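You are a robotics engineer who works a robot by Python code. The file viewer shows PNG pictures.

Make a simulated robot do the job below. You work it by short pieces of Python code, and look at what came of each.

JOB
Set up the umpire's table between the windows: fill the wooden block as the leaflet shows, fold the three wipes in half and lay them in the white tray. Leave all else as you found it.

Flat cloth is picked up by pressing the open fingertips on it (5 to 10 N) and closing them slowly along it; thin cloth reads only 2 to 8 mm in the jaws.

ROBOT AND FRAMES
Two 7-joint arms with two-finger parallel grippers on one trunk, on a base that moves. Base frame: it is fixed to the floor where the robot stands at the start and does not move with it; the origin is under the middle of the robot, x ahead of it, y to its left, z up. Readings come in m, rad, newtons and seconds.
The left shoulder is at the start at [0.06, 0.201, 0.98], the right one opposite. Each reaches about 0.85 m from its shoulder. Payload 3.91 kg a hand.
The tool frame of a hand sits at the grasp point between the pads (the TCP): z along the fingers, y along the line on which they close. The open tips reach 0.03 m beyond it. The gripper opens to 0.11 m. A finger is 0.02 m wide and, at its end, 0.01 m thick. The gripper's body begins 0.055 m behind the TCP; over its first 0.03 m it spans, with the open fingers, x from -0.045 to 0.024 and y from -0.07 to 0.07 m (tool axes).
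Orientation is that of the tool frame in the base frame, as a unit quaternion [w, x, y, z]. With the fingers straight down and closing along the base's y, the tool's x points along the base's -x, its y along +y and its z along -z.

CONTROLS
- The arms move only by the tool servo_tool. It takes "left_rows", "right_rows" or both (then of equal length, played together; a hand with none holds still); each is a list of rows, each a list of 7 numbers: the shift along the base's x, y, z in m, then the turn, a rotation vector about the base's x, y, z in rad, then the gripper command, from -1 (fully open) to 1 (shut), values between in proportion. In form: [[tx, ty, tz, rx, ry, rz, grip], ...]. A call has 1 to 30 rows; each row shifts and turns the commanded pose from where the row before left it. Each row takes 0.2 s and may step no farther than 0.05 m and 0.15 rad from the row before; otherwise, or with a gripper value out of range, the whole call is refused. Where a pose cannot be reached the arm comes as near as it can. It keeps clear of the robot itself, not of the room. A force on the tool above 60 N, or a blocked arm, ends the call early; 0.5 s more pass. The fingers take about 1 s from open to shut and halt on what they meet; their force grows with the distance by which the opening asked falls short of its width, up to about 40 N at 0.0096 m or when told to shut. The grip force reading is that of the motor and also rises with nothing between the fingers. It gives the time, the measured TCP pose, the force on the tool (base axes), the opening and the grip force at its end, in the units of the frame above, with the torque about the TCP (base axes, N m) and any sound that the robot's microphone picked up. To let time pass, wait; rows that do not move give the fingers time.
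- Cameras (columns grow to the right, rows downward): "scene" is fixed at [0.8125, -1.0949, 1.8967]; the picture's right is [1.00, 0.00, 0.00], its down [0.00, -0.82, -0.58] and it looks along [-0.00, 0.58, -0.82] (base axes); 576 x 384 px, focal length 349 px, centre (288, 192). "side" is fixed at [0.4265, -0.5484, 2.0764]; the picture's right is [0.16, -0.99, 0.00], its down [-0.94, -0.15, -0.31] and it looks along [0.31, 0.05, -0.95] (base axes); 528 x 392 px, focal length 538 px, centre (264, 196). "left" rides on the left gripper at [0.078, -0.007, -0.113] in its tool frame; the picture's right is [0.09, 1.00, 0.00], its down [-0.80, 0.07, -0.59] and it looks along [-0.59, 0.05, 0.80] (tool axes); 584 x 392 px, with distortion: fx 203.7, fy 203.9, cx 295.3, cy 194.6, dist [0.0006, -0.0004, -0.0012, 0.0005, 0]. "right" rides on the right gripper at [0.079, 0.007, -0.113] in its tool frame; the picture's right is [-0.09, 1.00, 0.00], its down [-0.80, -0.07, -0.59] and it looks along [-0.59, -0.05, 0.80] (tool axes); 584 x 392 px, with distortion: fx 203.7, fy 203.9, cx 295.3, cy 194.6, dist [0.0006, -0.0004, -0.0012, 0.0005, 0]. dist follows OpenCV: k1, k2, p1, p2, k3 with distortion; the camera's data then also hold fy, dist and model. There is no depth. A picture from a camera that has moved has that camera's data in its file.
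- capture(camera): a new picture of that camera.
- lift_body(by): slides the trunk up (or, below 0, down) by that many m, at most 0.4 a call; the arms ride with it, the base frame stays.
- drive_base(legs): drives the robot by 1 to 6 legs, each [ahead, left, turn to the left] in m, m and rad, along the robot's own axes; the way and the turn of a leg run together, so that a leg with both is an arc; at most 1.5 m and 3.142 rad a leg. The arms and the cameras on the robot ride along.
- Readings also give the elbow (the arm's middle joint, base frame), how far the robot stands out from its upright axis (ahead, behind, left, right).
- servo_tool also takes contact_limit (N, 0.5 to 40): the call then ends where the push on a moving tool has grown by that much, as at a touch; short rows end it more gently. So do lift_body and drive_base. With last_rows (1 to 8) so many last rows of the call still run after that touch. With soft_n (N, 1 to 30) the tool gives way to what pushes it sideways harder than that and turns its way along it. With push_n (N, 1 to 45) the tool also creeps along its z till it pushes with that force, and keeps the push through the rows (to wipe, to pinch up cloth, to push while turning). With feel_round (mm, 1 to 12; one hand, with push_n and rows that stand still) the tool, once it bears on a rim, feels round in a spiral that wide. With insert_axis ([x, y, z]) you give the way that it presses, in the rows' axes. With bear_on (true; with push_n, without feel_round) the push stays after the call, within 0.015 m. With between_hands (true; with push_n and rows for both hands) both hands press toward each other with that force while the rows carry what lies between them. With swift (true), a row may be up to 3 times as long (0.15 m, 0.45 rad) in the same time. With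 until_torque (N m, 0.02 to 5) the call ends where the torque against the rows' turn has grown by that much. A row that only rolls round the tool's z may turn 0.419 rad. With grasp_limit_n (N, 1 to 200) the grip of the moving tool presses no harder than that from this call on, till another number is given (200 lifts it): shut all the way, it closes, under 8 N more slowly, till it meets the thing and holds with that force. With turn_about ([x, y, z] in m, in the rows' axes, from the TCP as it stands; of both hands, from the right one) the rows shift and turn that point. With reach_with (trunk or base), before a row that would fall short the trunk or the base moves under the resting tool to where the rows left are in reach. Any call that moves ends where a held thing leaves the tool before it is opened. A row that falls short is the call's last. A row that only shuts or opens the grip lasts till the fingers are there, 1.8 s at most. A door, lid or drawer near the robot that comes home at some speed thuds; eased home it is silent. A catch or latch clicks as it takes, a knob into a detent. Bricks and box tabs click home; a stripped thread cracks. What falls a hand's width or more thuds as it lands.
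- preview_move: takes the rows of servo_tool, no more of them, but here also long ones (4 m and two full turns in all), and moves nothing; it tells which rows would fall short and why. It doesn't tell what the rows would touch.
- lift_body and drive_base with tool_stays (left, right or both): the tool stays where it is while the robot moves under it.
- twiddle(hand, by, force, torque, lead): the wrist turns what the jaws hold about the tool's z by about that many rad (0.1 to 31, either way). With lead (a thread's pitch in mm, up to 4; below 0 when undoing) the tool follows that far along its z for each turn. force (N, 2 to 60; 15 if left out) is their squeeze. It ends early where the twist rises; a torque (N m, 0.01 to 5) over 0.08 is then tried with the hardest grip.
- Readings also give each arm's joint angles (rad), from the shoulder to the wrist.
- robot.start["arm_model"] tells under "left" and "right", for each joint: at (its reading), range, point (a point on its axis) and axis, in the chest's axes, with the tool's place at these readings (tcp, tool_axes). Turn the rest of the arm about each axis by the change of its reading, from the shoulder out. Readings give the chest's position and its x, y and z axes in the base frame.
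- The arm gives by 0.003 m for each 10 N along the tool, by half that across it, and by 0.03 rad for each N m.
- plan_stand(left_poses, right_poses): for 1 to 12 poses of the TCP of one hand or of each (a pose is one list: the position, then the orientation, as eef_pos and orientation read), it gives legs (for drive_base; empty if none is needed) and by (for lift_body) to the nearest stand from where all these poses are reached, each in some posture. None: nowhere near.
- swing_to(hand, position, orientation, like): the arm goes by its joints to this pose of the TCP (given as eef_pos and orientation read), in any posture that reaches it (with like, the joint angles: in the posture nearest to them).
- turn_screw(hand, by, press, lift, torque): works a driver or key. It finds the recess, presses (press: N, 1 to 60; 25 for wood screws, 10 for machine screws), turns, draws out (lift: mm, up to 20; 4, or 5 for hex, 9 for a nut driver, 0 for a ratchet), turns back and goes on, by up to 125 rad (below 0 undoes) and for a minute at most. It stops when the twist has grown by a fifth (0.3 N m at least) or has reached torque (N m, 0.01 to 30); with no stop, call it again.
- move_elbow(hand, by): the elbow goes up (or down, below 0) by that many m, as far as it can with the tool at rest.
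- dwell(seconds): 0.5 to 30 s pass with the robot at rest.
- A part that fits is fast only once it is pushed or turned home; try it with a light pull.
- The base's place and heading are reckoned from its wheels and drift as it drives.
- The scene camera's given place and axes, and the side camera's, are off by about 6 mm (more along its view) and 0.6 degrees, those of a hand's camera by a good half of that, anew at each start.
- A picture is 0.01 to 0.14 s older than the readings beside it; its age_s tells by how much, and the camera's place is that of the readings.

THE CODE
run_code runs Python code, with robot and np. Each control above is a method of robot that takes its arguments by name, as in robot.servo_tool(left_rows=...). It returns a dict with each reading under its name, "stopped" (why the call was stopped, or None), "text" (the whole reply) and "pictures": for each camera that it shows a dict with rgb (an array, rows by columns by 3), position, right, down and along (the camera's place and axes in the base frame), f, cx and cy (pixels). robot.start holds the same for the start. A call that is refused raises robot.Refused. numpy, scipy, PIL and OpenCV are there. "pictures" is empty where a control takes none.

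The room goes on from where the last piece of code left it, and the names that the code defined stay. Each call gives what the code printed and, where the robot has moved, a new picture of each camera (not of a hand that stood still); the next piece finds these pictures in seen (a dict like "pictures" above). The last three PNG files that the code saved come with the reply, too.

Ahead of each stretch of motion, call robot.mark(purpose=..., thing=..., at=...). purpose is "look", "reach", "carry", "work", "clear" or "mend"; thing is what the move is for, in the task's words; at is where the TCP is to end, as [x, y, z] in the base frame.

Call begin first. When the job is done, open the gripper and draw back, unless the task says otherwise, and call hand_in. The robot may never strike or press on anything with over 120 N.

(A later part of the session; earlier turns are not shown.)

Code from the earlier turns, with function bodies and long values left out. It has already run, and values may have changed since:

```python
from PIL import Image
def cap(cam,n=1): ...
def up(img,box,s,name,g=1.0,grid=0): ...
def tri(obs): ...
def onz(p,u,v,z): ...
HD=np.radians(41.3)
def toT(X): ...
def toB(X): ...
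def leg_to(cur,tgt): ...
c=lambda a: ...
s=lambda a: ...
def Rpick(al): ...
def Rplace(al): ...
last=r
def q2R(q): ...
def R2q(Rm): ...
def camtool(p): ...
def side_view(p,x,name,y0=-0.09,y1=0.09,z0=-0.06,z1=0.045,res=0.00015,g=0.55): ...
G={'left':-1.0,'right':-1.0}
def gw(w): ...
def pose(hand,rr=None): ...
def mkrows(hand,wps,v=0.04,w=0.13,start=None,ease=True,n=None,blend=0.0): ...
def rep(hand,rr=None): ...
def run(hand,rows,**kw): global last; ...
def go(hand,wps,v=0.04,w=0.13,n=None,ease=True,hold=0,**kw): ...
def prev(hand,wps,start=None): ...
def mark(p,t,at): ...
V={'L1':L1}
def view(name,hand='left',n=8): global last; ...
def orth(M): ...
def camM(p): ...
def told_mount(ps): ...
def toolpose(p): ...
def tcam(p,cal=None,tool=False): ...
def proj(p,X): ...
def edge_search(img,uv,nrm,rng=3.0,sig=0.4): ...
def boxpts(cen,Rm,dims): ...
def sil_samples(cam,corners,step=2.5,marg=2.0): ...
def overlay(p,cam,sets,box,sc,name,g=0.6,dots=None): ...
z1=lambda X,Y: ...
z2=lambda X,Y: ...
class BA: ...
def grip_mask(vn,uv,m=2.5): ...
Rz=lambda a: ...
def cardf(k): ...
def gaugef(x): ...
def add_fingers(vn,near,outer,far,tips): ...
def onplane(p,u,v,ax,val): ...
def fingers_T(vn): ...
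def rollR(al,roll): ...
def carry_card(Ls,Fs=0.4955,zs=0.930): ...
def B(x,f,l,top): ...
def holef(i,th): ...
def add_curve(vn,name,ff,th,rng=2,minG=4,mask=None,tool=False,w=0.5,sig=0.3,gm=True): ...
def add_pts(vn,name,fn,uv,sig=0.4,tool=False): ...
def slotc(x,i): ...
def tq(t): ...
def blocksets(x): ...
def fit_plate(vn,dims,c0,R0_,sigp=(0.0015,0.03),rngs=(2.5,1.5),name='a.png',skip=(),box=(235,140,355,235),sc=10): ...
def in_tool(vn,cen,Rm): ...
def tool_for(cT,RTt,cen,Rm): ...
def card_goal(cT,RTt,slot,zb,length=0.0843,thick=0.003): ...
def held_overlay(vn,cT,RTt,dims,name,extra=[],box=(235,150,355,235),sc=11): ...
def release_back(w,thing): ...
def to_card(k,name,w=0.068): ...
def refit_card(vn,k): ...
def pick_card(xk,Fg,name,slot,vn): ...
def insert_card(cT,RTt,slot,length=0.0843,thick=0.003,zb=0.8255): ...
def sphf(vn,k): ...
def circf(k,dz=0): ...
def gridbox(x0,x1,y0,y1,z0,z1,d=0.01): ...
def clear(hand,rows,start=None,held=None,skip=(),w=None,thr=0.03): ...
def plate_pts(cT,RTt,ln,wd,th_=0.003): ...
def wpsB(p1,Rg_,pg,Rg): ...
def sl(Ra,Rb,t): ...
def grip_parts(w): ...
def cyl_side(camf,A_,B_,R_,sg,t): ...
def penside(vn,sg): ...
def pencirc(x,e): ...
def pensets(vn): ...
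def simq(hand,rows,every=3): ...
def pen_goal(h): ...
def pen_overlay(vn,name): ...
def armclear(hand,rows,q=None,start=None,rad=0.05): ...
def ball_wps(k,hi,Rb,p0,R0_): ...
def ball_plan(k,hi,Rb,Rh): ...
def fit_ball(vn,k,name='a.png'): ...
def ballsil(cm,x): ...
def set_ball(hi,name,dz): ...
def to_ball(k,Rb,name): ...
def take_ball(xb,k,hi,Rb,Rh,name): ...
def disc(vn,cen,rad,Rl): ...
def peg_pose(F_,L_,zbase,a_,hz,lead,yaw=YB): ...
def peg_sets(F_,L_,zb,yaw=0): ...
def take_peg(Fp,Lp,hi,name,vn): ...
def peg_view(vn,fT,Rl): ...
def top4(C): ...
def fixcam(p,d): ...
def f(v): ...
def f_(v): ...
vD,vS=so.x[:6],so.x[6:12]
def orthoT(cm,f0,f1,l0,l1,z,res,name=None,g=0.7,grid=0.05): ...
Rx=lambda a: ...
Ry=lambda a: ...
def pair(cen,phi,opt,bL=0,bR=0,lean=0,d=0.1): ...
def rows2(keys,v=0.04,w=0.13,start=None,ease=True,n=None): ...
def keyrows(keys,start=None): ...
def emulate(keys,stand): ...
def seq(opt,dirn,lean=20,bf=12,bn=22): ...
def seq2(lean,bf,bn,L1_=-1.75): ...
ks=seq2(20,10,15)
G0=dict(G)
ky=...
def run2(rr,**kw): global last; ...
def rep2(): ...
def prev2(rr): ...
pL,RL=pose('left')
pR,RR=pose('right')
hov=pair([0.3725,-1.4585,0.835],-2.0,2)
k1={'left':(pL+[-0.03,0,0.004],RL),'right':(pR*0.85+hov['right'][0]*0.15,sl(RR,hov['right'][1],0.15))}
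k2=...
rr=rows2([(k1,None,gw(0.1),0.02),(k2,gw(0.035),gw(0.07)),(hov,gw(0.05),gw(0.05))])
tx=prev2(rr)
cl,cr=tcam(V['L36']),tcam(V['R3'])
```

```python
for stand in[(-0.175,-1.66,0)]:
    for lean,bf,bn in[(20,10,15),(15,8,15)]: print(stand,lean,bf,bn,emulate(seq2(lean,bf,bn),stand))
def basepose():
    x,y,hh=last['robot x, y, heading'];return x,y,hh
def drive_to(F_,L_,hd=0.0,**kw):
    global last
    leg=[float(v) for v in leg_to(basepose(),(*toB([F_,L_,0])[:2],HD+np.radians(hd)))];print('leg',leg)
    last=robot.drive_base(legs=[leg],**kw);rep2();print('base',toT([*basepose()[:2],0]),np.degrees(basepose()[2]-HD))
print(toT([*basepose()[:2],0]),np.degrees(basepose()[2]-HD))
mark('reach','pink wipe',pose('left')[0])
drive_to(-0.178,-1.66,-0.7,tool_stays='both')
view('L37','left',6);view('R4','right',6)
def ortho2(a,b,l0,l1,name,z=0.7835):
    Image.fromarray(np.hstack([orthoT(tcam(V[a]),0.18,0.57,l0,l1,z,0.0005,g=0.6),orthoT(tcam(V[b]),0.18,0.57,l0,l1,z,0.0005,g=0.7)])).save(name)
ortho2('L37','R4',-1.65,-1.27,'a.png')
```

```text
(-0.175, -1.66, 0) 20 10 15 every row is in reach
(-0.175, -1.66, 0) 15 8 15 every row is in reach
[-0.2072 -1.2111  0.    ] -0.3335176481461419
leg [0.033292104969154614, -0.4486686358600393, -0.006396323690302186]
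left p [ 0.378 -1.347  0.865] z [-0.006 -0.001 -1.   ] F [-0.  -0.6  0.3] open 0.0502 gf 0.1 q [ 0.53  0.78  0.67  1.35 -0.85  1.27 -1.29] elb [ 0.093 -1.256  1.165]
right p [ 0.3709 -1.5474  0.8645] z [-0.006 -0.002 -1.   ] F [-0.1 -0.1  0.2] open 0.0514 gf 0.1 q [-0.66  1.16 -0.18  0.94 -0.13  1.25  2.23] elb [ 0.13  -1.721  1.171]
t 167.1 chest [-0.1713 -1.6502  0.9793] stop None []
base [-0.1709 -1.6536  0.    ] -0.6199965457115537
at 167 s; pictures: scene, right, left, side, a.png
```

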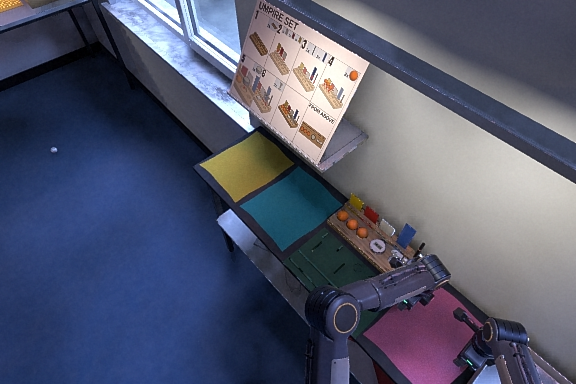

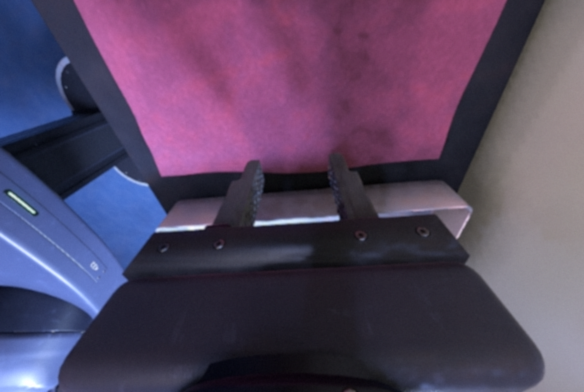

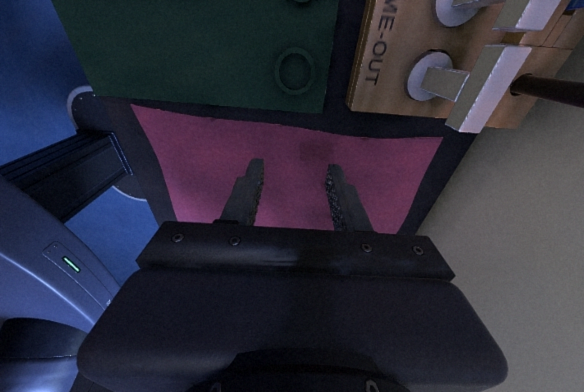

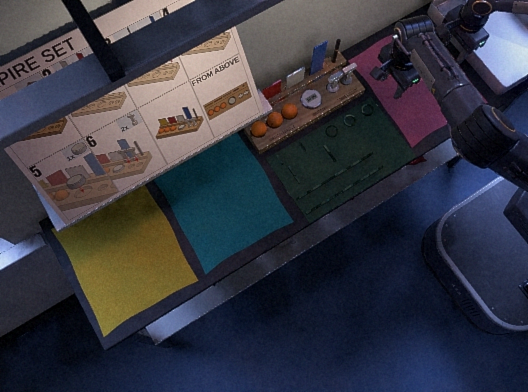

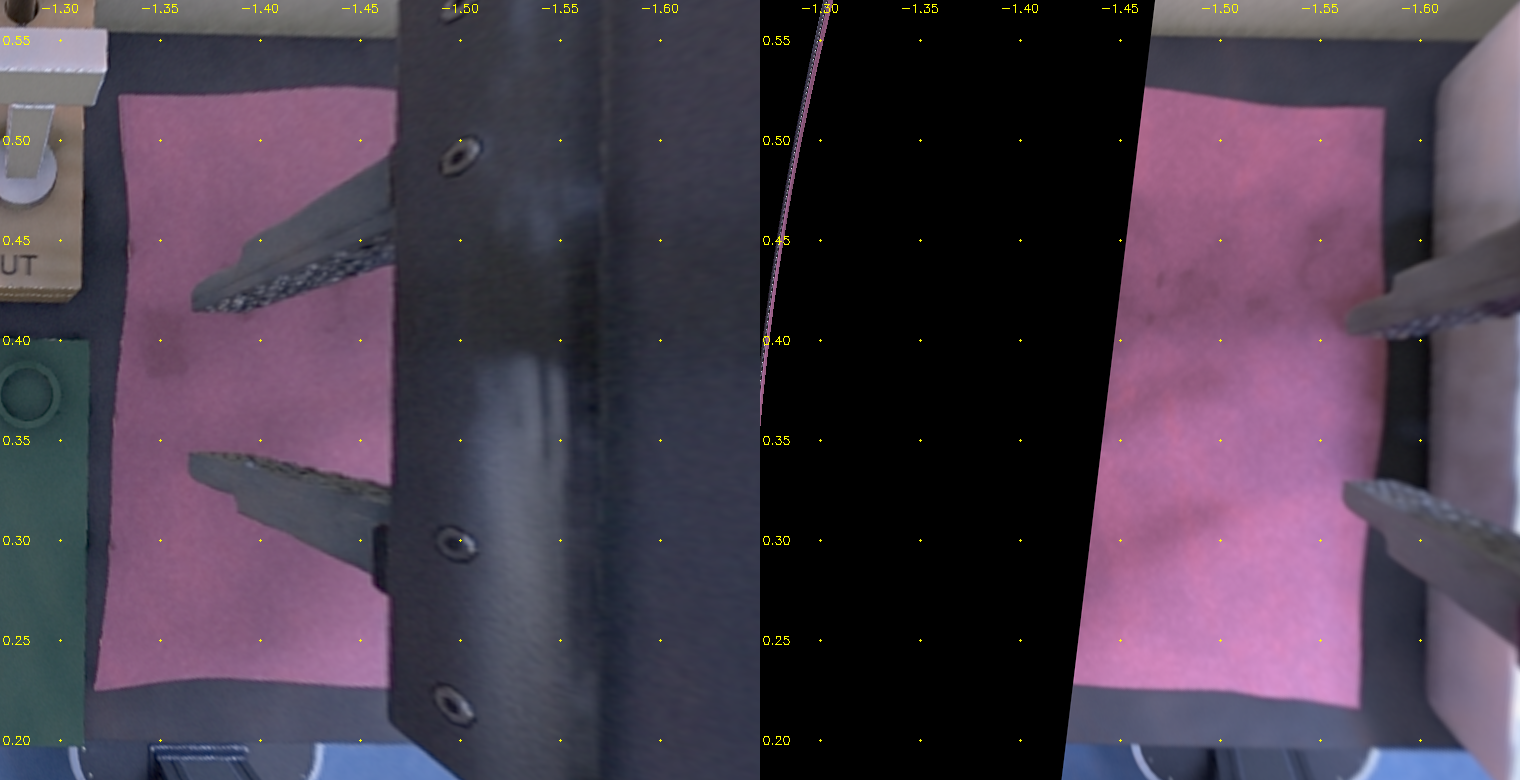

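```python
def pinch(cen,phi,name,w=0.05):
    k=pair([cen[0],cen[1],0.7895],phi,2);mark('reach',name,k['left'][0]-[0,0,0.005])
    run2(rows2([(k,gw(w),gw(w))],v=0.015))
    mark('work',name,k['left'][0]-[0,0,0.005])
    z=[[0,0,0,0,0,0,gw(w)]]*5
    run2({'left':z,'right':z},push_n=7,grasp_limit_n=200)
def shut(w=0.05,n=10):
    z=[[0,0,0,0,0,0,float(g)] for g in np.linspace(gw(w),1,n+1)[1:]]+[[0,0,0,0,0,0,1.0]]*3
    run2({'left':z,'right':z},push_n=7)
pinch([0.372,-1.454],-2.2,'pink wipe')
```

```text
left p [ 0.3764 -1.3551  0.8191] z [-0.003  0.003 -1.   ] F [ 0.2 -0.1  0.5] open 0.0502 gf 0.1 q [ 0.53  0.84  0.62  1.4  -0.9   1.17 -1.24] elb [ 0.106 -1.255  1.149]
right p [ 0.3675 -1.5544  0.8209] z [ 0.     0.004 -1.   ] F [-0.1  0.3  0.1] open 0.0514 gf 0.0 q [-0.65  1.19 -0.18  1.03 -0.13  1.12  2.23] elb [ 0.136 -1.721  1.162]
t 169.3 chest [-0.1712 -1.6499  0.9793] stop None []
left p [ 0.3758 -1.3551  0.8111] z [-0.002  0.006 -1.   ] F [-1.9 -0.6  8. ] open 0.05 gf 0.0 q [ 0.53  0.85  0.61  1.4  -0.91  1.15 -1.24] elb [ 0.109 -1.255  1.145]
right p [ 0.3676 -1.5543  0.8116] z [ 0.     0.004 -1.   ] F [0.6 0.7 7.9] open 0.05 gf 0.0 q [-0.64  1.21 -0.19  1.03 -0.13  1.1   2.23] elb [ 0.139 -1.719  1.157]
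t 170.9 chest [-0.1723 -1.6502  0.9794] stop None []
at 171 s; pictures: scene, right, left, side
```

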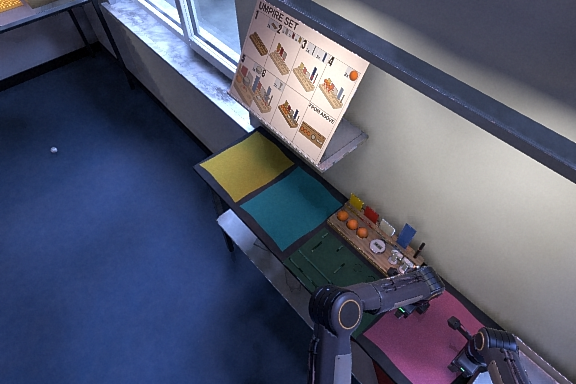

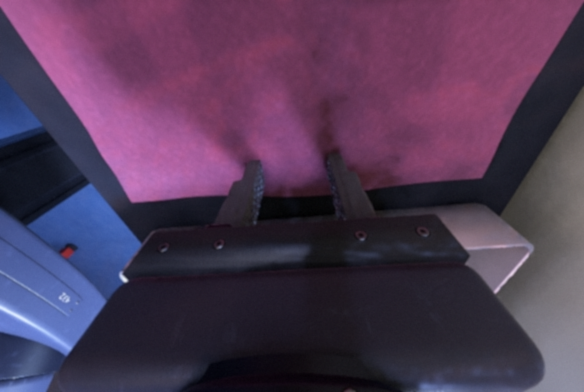

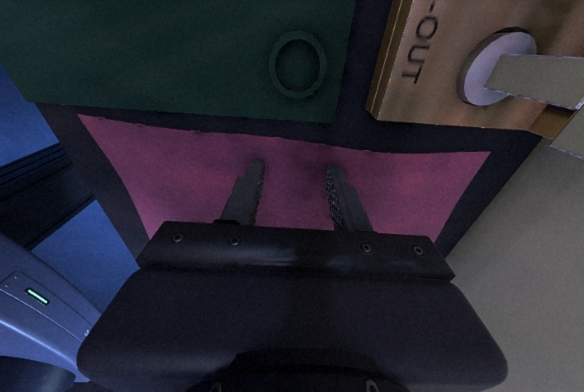

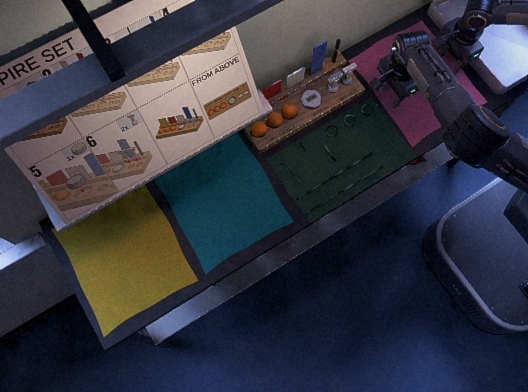

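```python
shut()
view('L38','left',4);view('R5','right',4)
up(V['L38'],(60,90,520,240),3,'a.png',0.55,20);up(V['R5'],(60,40,520,240),3,'b.png',0.7,20)
```

```text
left p [ 0.3759 -1.3554  0.8111] z [-0.004  0.    -1.   ] F [-1.5 -0.7  7.6] open 0.0022 gf 39.4 q [ 0.53  0.85  0.61  1.4  -0.9   1.15 -1.24] elb [ 0.109 -1.255  1.145]
right p [ 0.3678 -1.5538  0.8115] z [-0.001  0.002 -1.   ] F [-0.3  0.8  6.8] open 0.0022 gf 40.4 q [-0.64  1.21 -0.19  1.02 -0.13  1.11  2.23] elb [ 0.139 -1.718  1.156]
t 175.9 chest [-0.1721 -1.6502  0.9794] stop None []
at 176 s; pictures: scene, right, left, side, a.png, b.png
```

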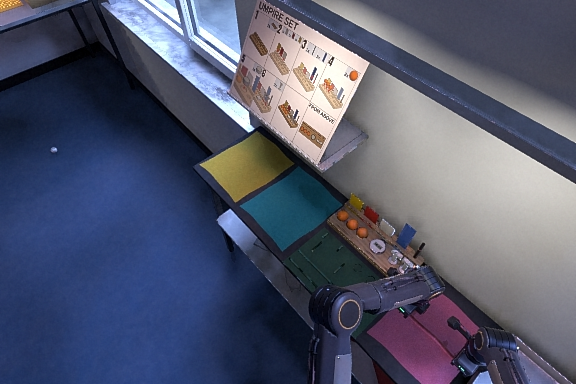

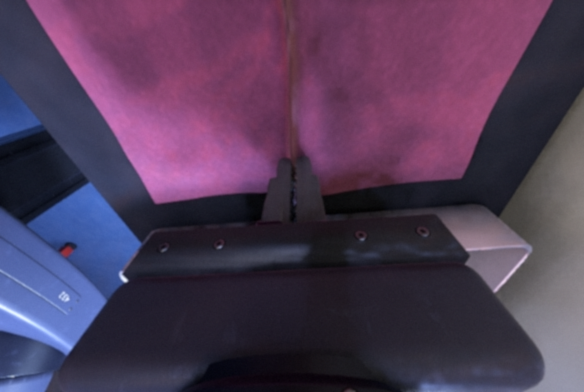

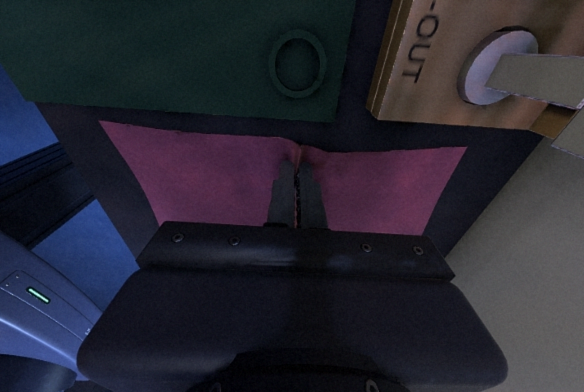

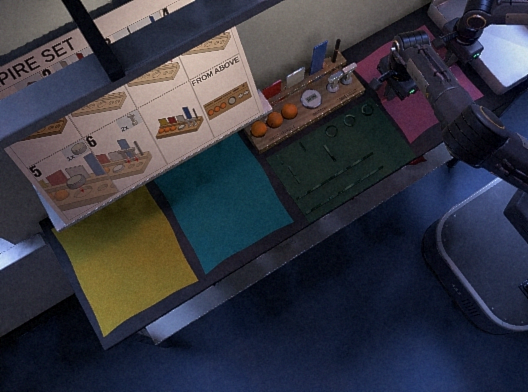

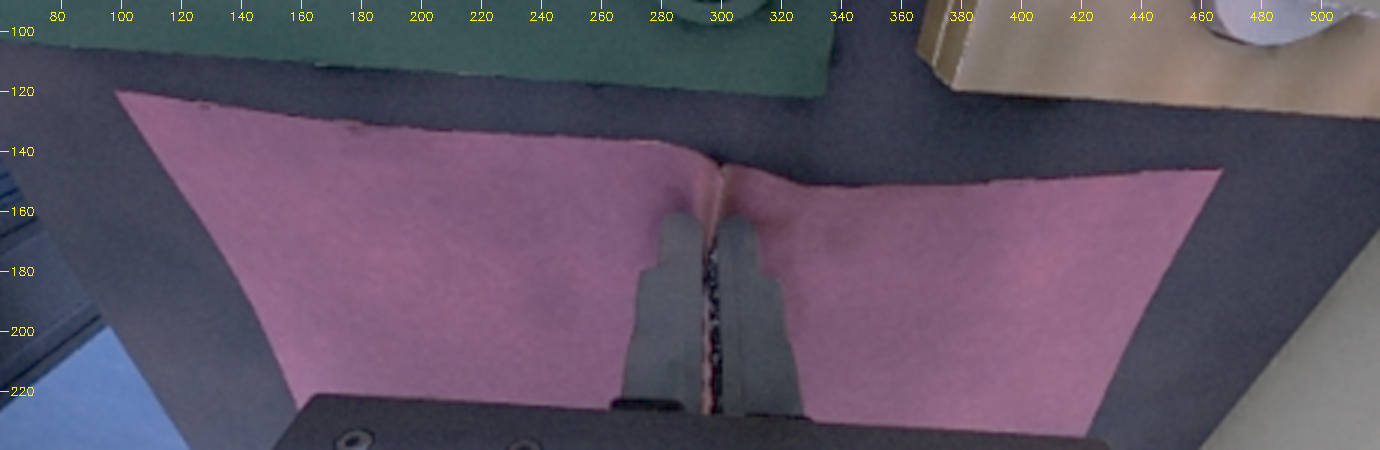

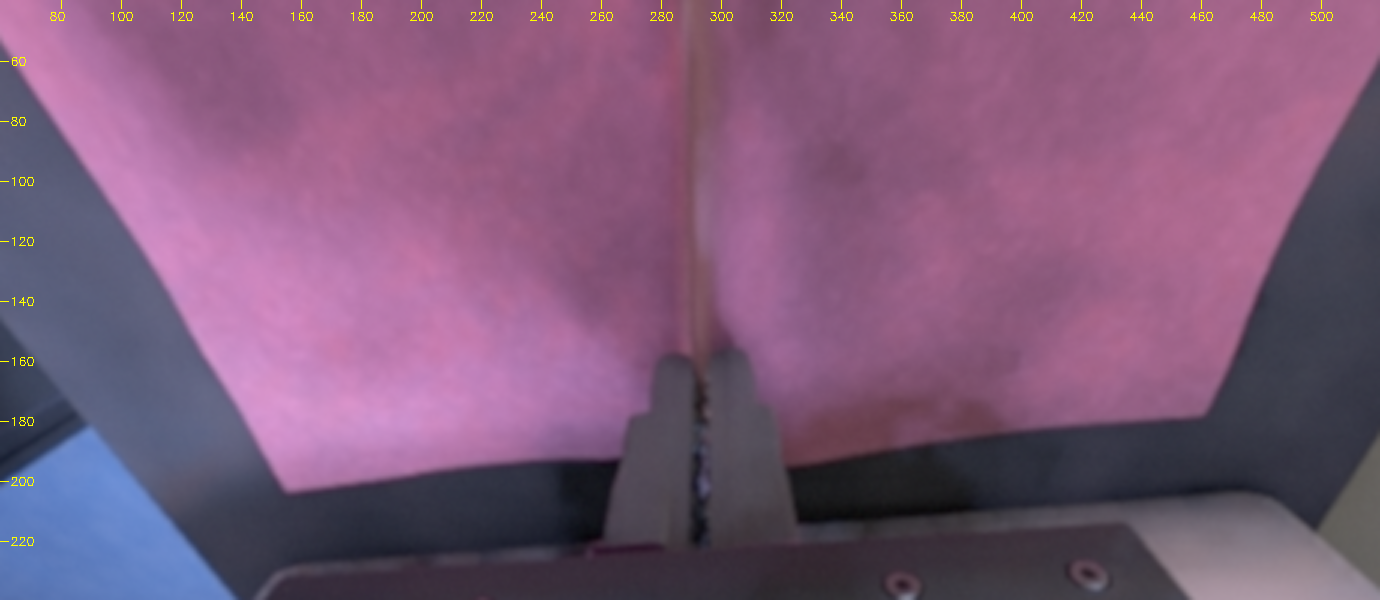

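```python
LEAN=18
mark('work','pink wipe',pair([0.35,-1.465,0.99],5,2,lean=LEAN)['left'][0])
rr=rows2([(pair([0.372,-1.454,0.83],-2.2,2,lean=3,d=0.0995),None,None,0.018),(pair([0.362,-1.458,0.93],-2.2,2,lean=12,d=0.099),None,None,0.025),(pair([0.355,-1.465,0.99],0,2,lean=LEAN,d=0.099),None,None,0.025)])
tx=prev2(rr);print(tx);assert 'every row' in tx
run2(rr)
```

```text
every row is in reach
left p [ 0.3461 -1.3661  1.0162] z [ 0.309  0.002 -0.951] F [ 0.  -0.6  0. ] open 0.0023 gf 40.2 q [ 0.61  0.35  0.81  1.55 -0.7   1.14 -1.25] elb [-0.016 -1.279  1.254]
right p [ 0.3457 -1.5648  1.0146] z [ 0.306 -0.001 -0.952] F [0.2 0.6 0.3] open 0.0022 gf 40.2 q [-0.9   0.81 -0.31  1.18 -0.26  1.16  2.3 ] elb [ 0.038 -1.755  1.264]
t 179.0 chest [-0.1718 -1.65    0.9788] stop None []
at 179 s; pictures: scene, right, left, side
```

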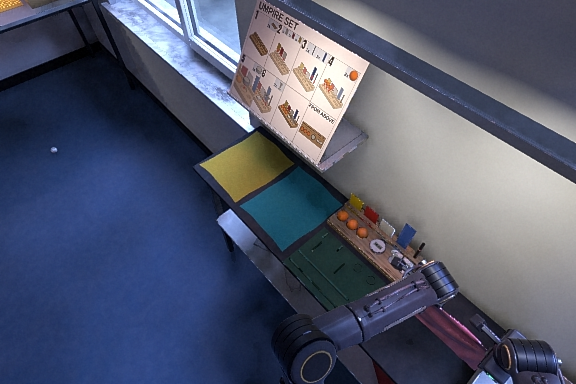

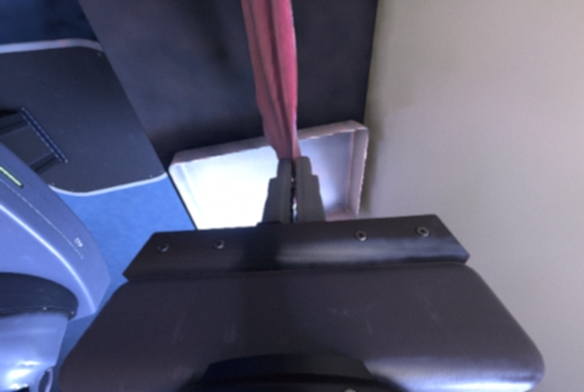

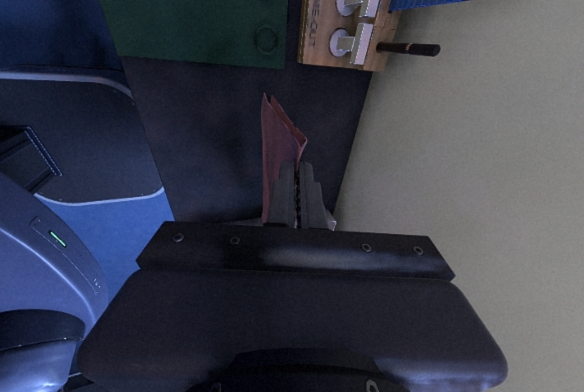

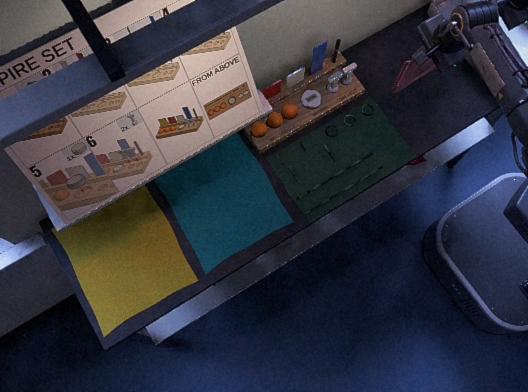

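```python
view('L39','left',6);view('R6','right',6);D4=cap('side',6)
up(V['L39'],(240,80,340,235),6,'a.png',0.5,10);up(D4,(380,40,450,105),12,'b.png',0.5,10);up(V['R6'],(155,105,385,240),6,'c.png',1.0,10)
```

```text
at 180 s; pictures: a.png, b.png, c.png
```

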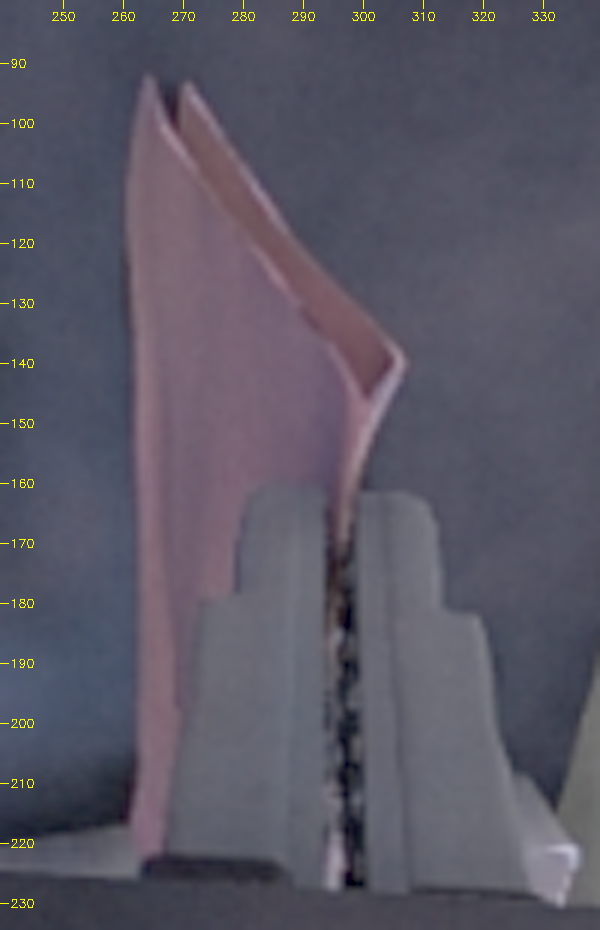

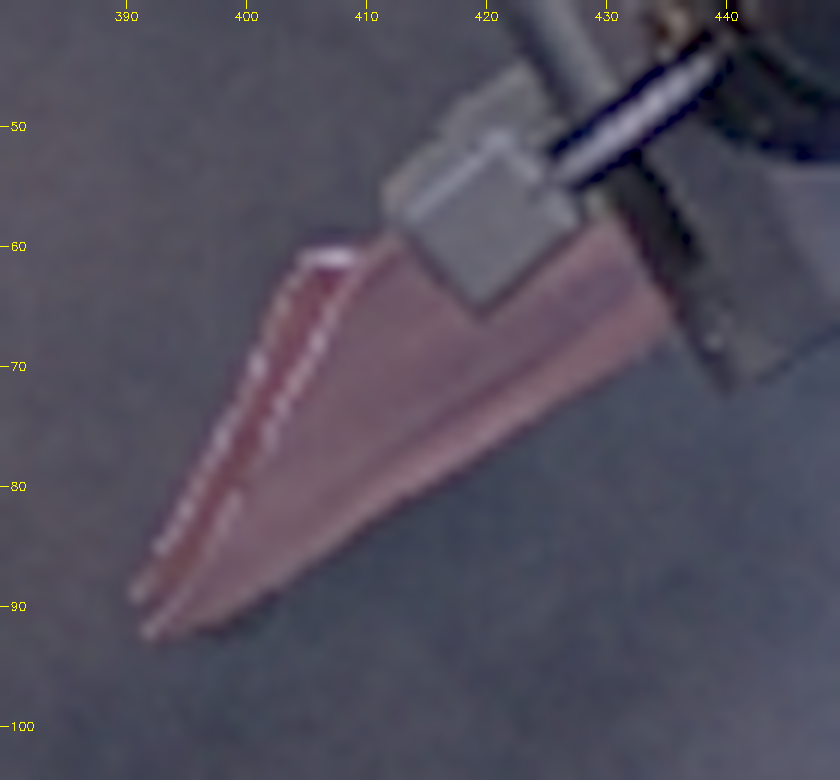

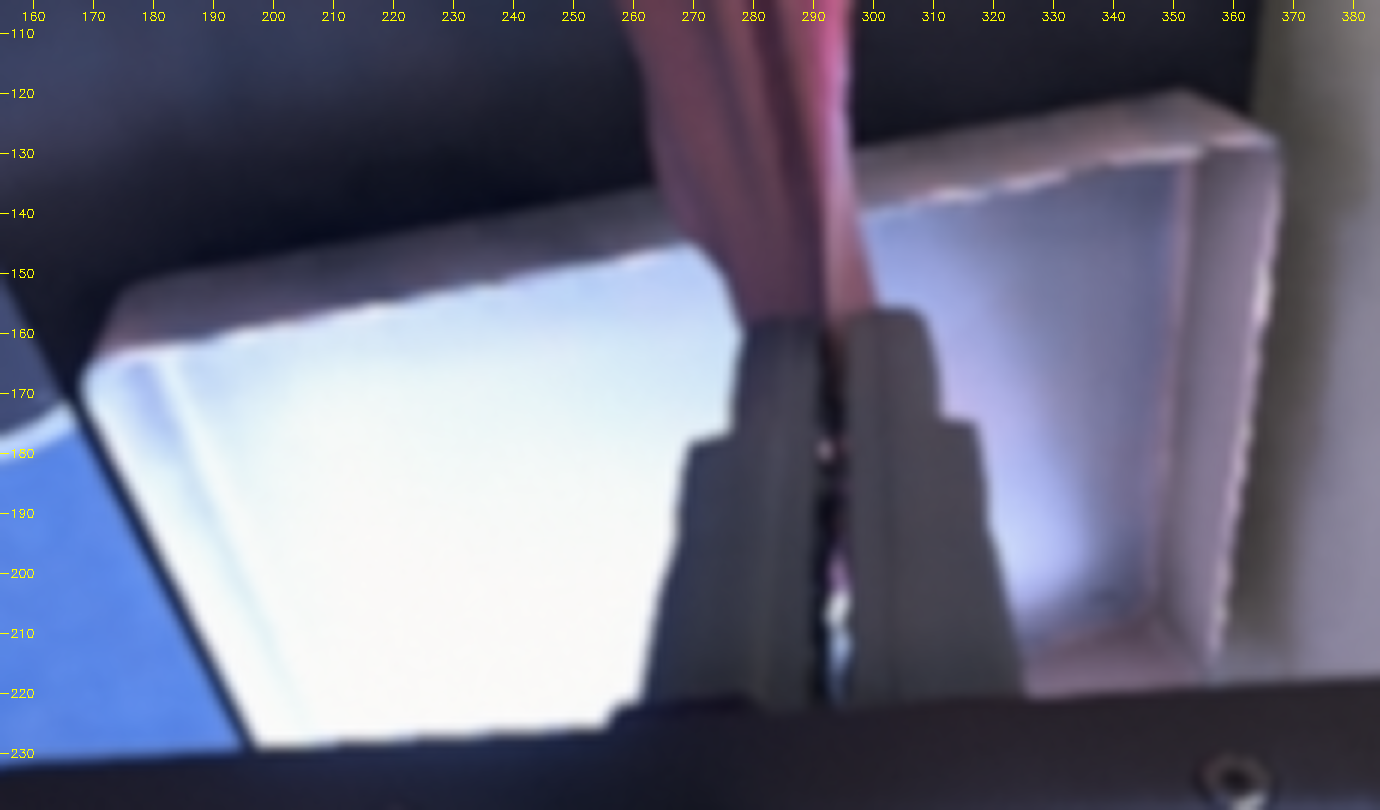

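```python
cl,cr,cD=tcam(V['L39']),tcam(V['R6']),fixcam(D4,vD)
print(tri([(cl,264.3,92),(cD,392,92.8)]),tri([(cl,271,93.3),(cD,391,89.8)]))
print('tips',[pose(hd)[0]+pose(hd)[1][:,2]*0.029 for hd in('left','right')])
print('rim',[onz(cr,u,v,0.828) for u,v in[(190,161.5),(255,148),(340,131.7),(365.5,150),(357.5,210),(170,172),(197,228)]])
print('floor',[onz(cr,u,v,0.786) for u,v in[(352,135),(347,208),(327,213),(182,165),(205,226)]])
TC=np.array([0.3725,-1.712])
def turn_keys(Ls,ztip):
    return [(pair([0.35,-1.52,ztip],30,2,5,3,LEAN,0.099),),(pair([0.36,-1.59,ztip],62,2,10,7,LEAN,0.099),),(pair([TC[0],Ls,ztip],89,2,14,10,LEAN,0.099),)]
rr=rows2(turn_keys(-1.635,0.99),v=0.03,w=0.11);print(prev2(rr))
for hd in rr: clear(hd,rr[hd],thr=0.05)
```

```text
(array([ 0.3567, -1.3328,  0.855 ]), [np.float64(0.000450731742002052), np.float64(0.0004507317420020579)]) (array([ 0.3636, -1.3332,  0.8598]), [np.float64(0.00018603137434557293), np.float64(0.00018603137434538606)])
tips [array([ 0.355 , -1.366 ,  0.9886]), array([ 0.3546, -1.5648,  0.987 ])]
rim [array([ 0.2437, -1.6054,  0.828 ]), array([ 0.337 , -1.6058,  0.828 ]), array([ 0.4781, -1.6088,  0.828 ]), array([ 0.5312, -1.6531,  0.828 ]), array([ 0.5291, -1.7971,  0.828 ]), array([ 0.2133, -1.6145,  0.828 ]), array([ 0.2094, -1.7254,  0.828 ])]
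floor [array([ 0.5269, -1.6378,  0.786 ]), array([ 0.528 , -1.8237,  0.786 ]), array([ 0.4741, -1.8207,  0.786 ]), array([ 0.2198, -1.6253,  0.786 ]), array([ 0.2092, -1.7598,  0.786 ])]
every row is in reach
15 rows; 
15 rows;
at 180 s; pictures: scene, side
```

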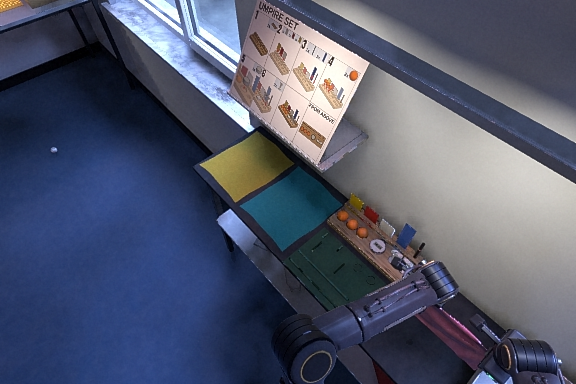

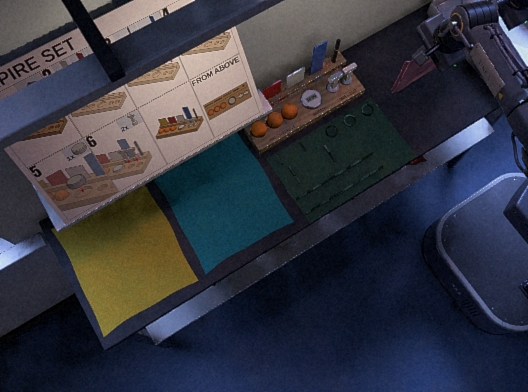

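```python
TC=np.array([0.374,-1.7135])
def tray_pose(L_,z,lean=LEAN,dF=0): return pair([TC[0]+dF,L_,z],89.3,2,14,10,lean,0.099)
keys=turn_keys(-1.636,0.99)+[(tray_pose(-1.634,0.935),None,None,0.02)]
rr=rows2(keys,v=0.03,w=0.11);tx=prev2(rr);print(tx);assert 'every row' in tx
mark('carry','pink wipe',tray_pose(-1.765,0.797)['left'][0]);run2(rr)
view('L40','left',4);view('R7','right',4);D4=cap('side',4)
up(V['L40'],(130,20,460,240),4,'a.png',0.8,20);up(D4,(400,0,528,110),8,'b.png',0.7,10)
```

```text
every row is in reach
left p [ 0.2677 -1.6429  0.9628] z [ 0.252  0.295 -0.922] F [ 1.8 -0.4  0.1] open 0.0022 gf 39.9 q [-0.32  0.71  0.6   1.62 -1.    1.46  1.19] elb [ 0.097 -1.429  1.245]
right p [ 0.4676 -1.6443  0.9629] z [ 0.172  0.306 -0.936] F [-1.2  0.3  0.7] open 0.0022 gf 40.3 q [-0.3   0.97  0.14  0.86 -0.23  1.18  0.45] elb [ 0.151 -1.845  1.188]
t 184.3 chest [-0.1713 -1.6512  0.9794] stop None []
at 185 s; pictures: scene, right, left, side, a.png, b.png
```

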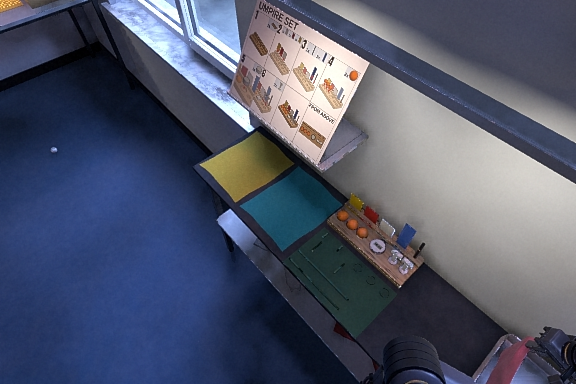

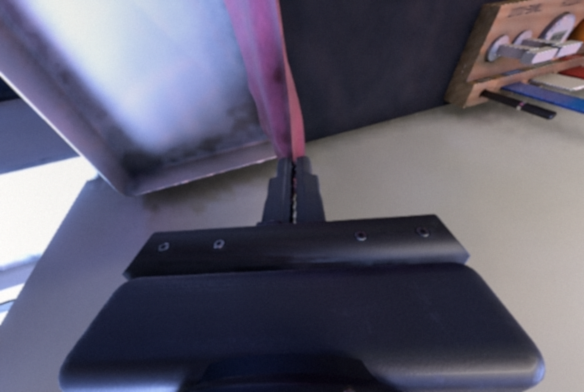

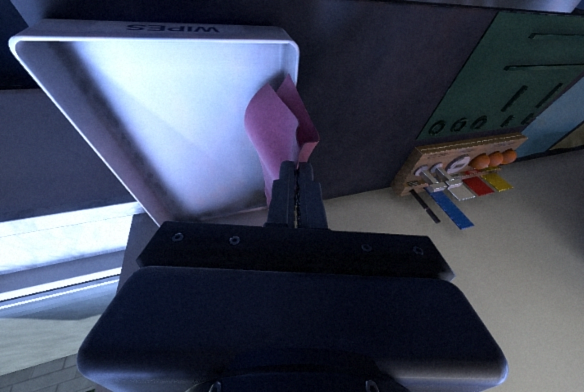

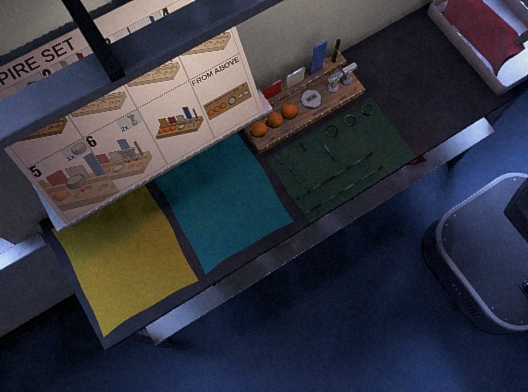

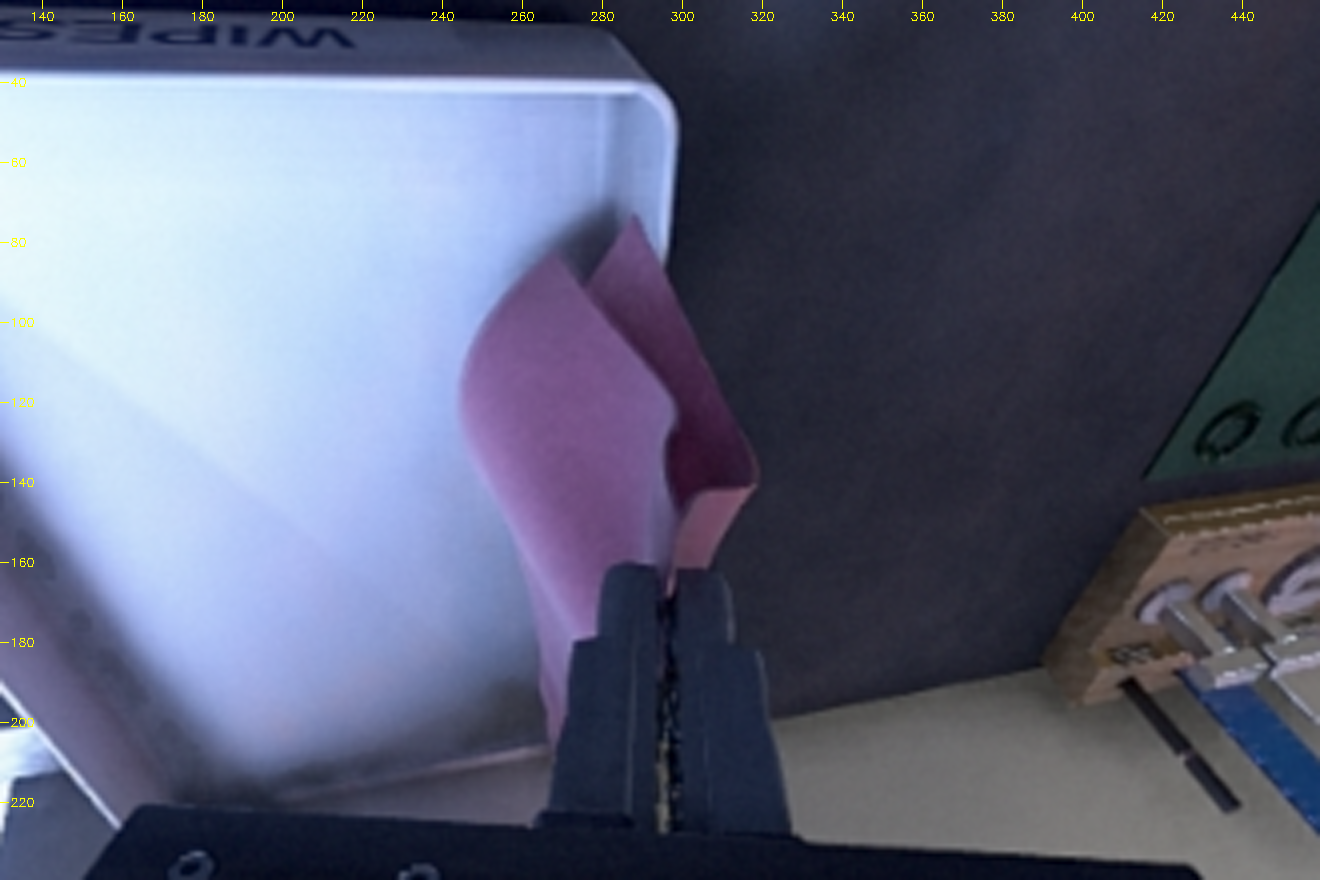

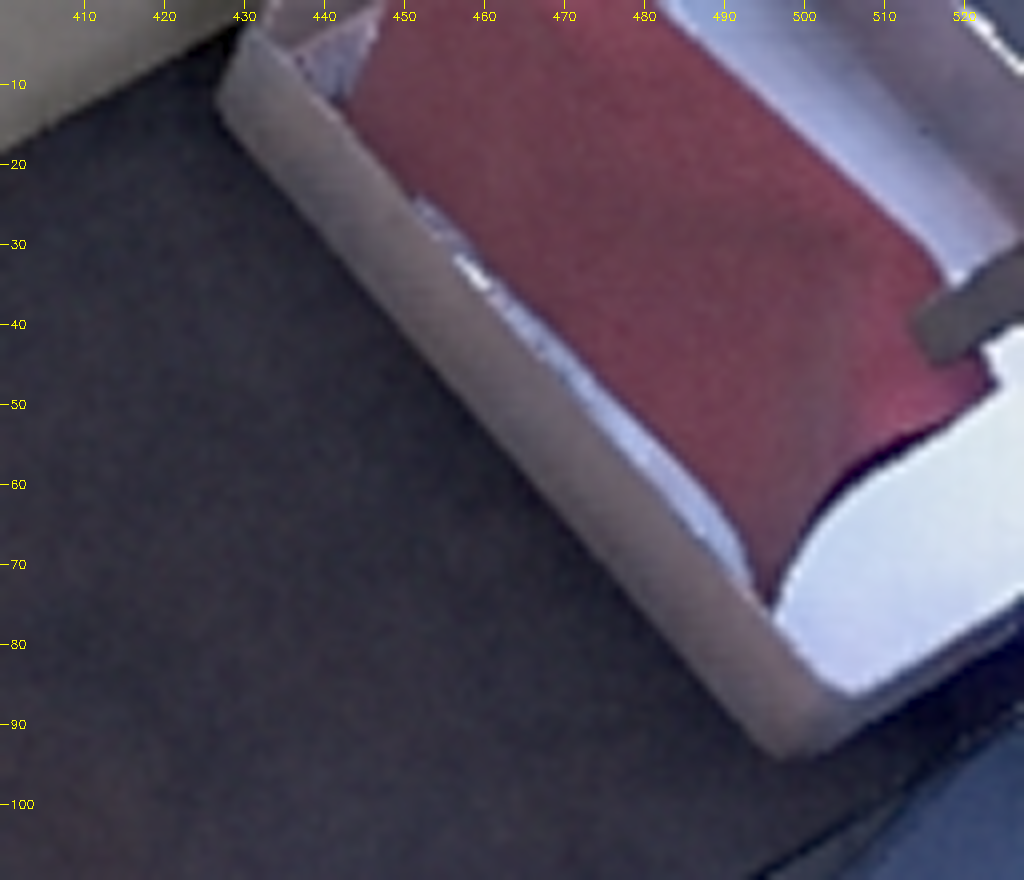

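```python
def tray_pose(L_,z,bL=0,bR=0,lean=LEAN,dF=0,d=0.0995): return pair([TC[0]+dF,L_,z],89.3,2,bL,bR,lean,d)
def lay_keys(dz=0,L0_=-1.634,b=(7,5)):
    return [(tray_pose(L0_-0.012,0.917+dz,*b),),(tray_pose(L0_-0.038,0.893+dz,b[0]/2,b[1]/2),),(tray_pose(L0_-0.073,0.863+dz),),(tray_pose(L0_-0.108,0.829+dz),),(tray_pose(L0_-0.132,0.799+dz),)]
rr=rows2(lay_keys(),v=0.015,w=0.07);tx=prev2(rr);print(tx);assert 'every row' in tx
for hd in rr: clear(hd,rr[hd],thr=0.04)
run2(rr)
view('L41','left',4);view('R8','right',4);D4=cap('side',4)
up(V['L41'],(130,60,560,240),3,'a.png',0.8,20);up(D4,(400,0,528,110),8,'b.png',0.7,10);up(V['R8'],(130,0,584,240),3,'c.png',0.8,20)
```

```text
left hand would fall short: row 8 (row 8: the arm would meet the other arm; short by 0.009 m and 0.017 rad; another posture of the arm reaches the last pose; with reach_with the robot looks for a place from which the rows are in reach)
Traceback (most recent call last):
  File "code82", line 5, in <module>
    rr=rows2(lay_keys(),v=0.015,w=0.07);tx=prev2(rr);print(tx);assert 'every row' in tx
                                                                      ^^^^^^^^^^^^^^^^^
AssertionError
at 185 s; pictures: scene, side
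```

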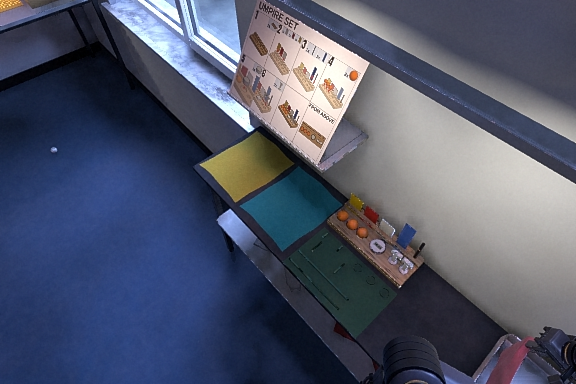

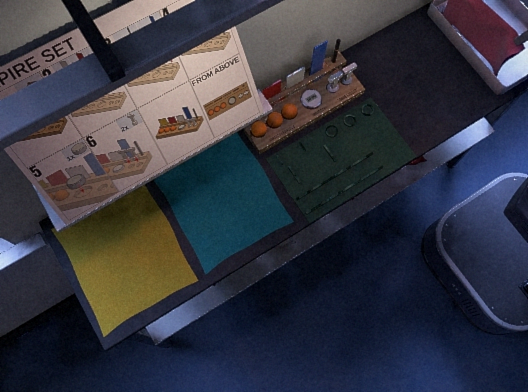

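```python
def tray_pose(L_,z,bL=0,bR=0,lL=LEAN,lR=LEAN,dF=0,d=0.0995):
    return {'left':pair([TC[0]+dF,L_,z],89.3,2,bL,bR,lL,d)['left'],'right':pair([TC[0]+dF,L_,z],89.3,2,bL,bR,lR,d)['right']}
def lay_keys(dz=0,L0_=-1.634,b0=(14,10,18),bL=5,bR=0,lL=12,lR=18):
    out=[]
    for dl,z,t in[(0.012,0.917,0.4),(0.038,0.893,0.8),(0.073,0.863,1),(0.108,0.829,1),(0.132,0.799,1)]:
        out.append((tray_pose(L0_-dl,z+dz,b0[0]+(bL-b0[0])*t,b0[1]+(bR-b0[1])*t,b0[2]+(lL-b0[2])*t,lR),))
    return out
for bL,bR,lL in[(0,0,8),(3,0,12),(5,0,12),(5,0,18),(8,0,18),(5,3,10),(8,3,12)]:
    ks=lay_keys(bL=bL,bR=bR,lL=lL)+[(tray_pose(-1.79,0.803,bL,bR,lL),),(tray_pose(-1.79,0.88,bL,bR,lL),)]
    print(bL,bR,lL,prev2(rows2(ks,v=0.015,w=0.07))[:150])
```

```text
0 0 8 every row is in reach
3 0 12 left hand would fall short: row 19, 20 (row 19: the arm would meet the other arm; short by 0.011 m and 0.0 rad; the last pose is in reach with the tru
5 0 12 left hand would fall short: row 19, 20 (row 19: the arm would meet the other arm; short by 0.01 m and 0.0 rad; the last pose is in reach with the trun
5 0 18 left hand would fall short: row 17, 18, 19, 20, 21 (row 17: the arm would meet the other arm; short by 0.011 m and 0.0 rad; the last pose is in reach 
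8 0 18 left hand would fall short: row 18, 19, 20 (row 18: the arm would meet the other arm; short by 0.011 m and 0.0 rad; the last pose is in reach with the
5 3 10 every row is in reach
8 3 12 left hand would fall short: row 21 (row 21: the arm would meet the other arm; short by 0.004 m and 0.0 rad; the last pose is in reach with the trunk m
at 185 s; pictures: scene, side
```

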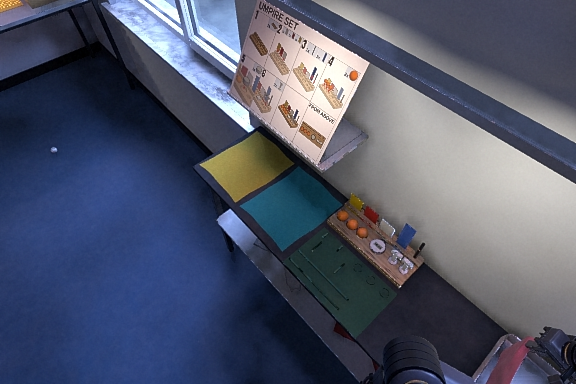

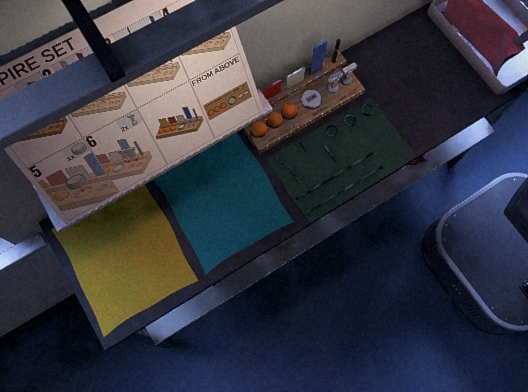

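```python
BL,BR,LL=2,0,8
rr=rows2(lay_keys(bL=BL,bR=BR,lL=LL),v=0.015,w=0.07);tx=prev2(rr);print(tx);assert 'every row' in tx
for hd in rr: clear(hd,rr[hd],thr=0.04)
run2(rr)
view('L41','left',4);view('R8','right',4);D4=cap('side',4)
up(V['L41'],(130,60,560,240),3,'a.png',0.8,20);up(D4,(400,0,528,110),8,'b.png',0.7,10);up(V['R8'],(130,0,584,240),3,'c.png',0.8,20)
```

```text
every row is in reach
14 rows; fing-table 14mm@13, fing-trayR 31mm@13
14 rows; fing-table 12mm@13, wrist-wall 21mm@7, fing-trayR 21mm@13, body-wall 36mm@7
left p [ 0.2734 -1.7679  0.8281] z [ 0.036  0.144 -0.989] F [ 0.7 -0.4  0.7] open 0.0022 gf 39.5 q [-0.42  1.16  0.56  1.32 -0.93  1.31  1.26] elb [ 0.17  -1.523  1.15 ]
right p [ 0.4732 -1.7769  0.8279] z [ 0.009  0.31  -0.951] F [-0.7  0.1  0. ] open 0.0022 gf 40.1 q [ 0.02  1.09  0.19  0.9  -0.22  1.17  0.15] elb [ 0.183 -1.915  1.125]
t 188.8 chest [-0.1711 -1.6519  0.9789] stop None []
at 190 s; pictures: scene, right, left, side, a.png, b.png, c.png
```

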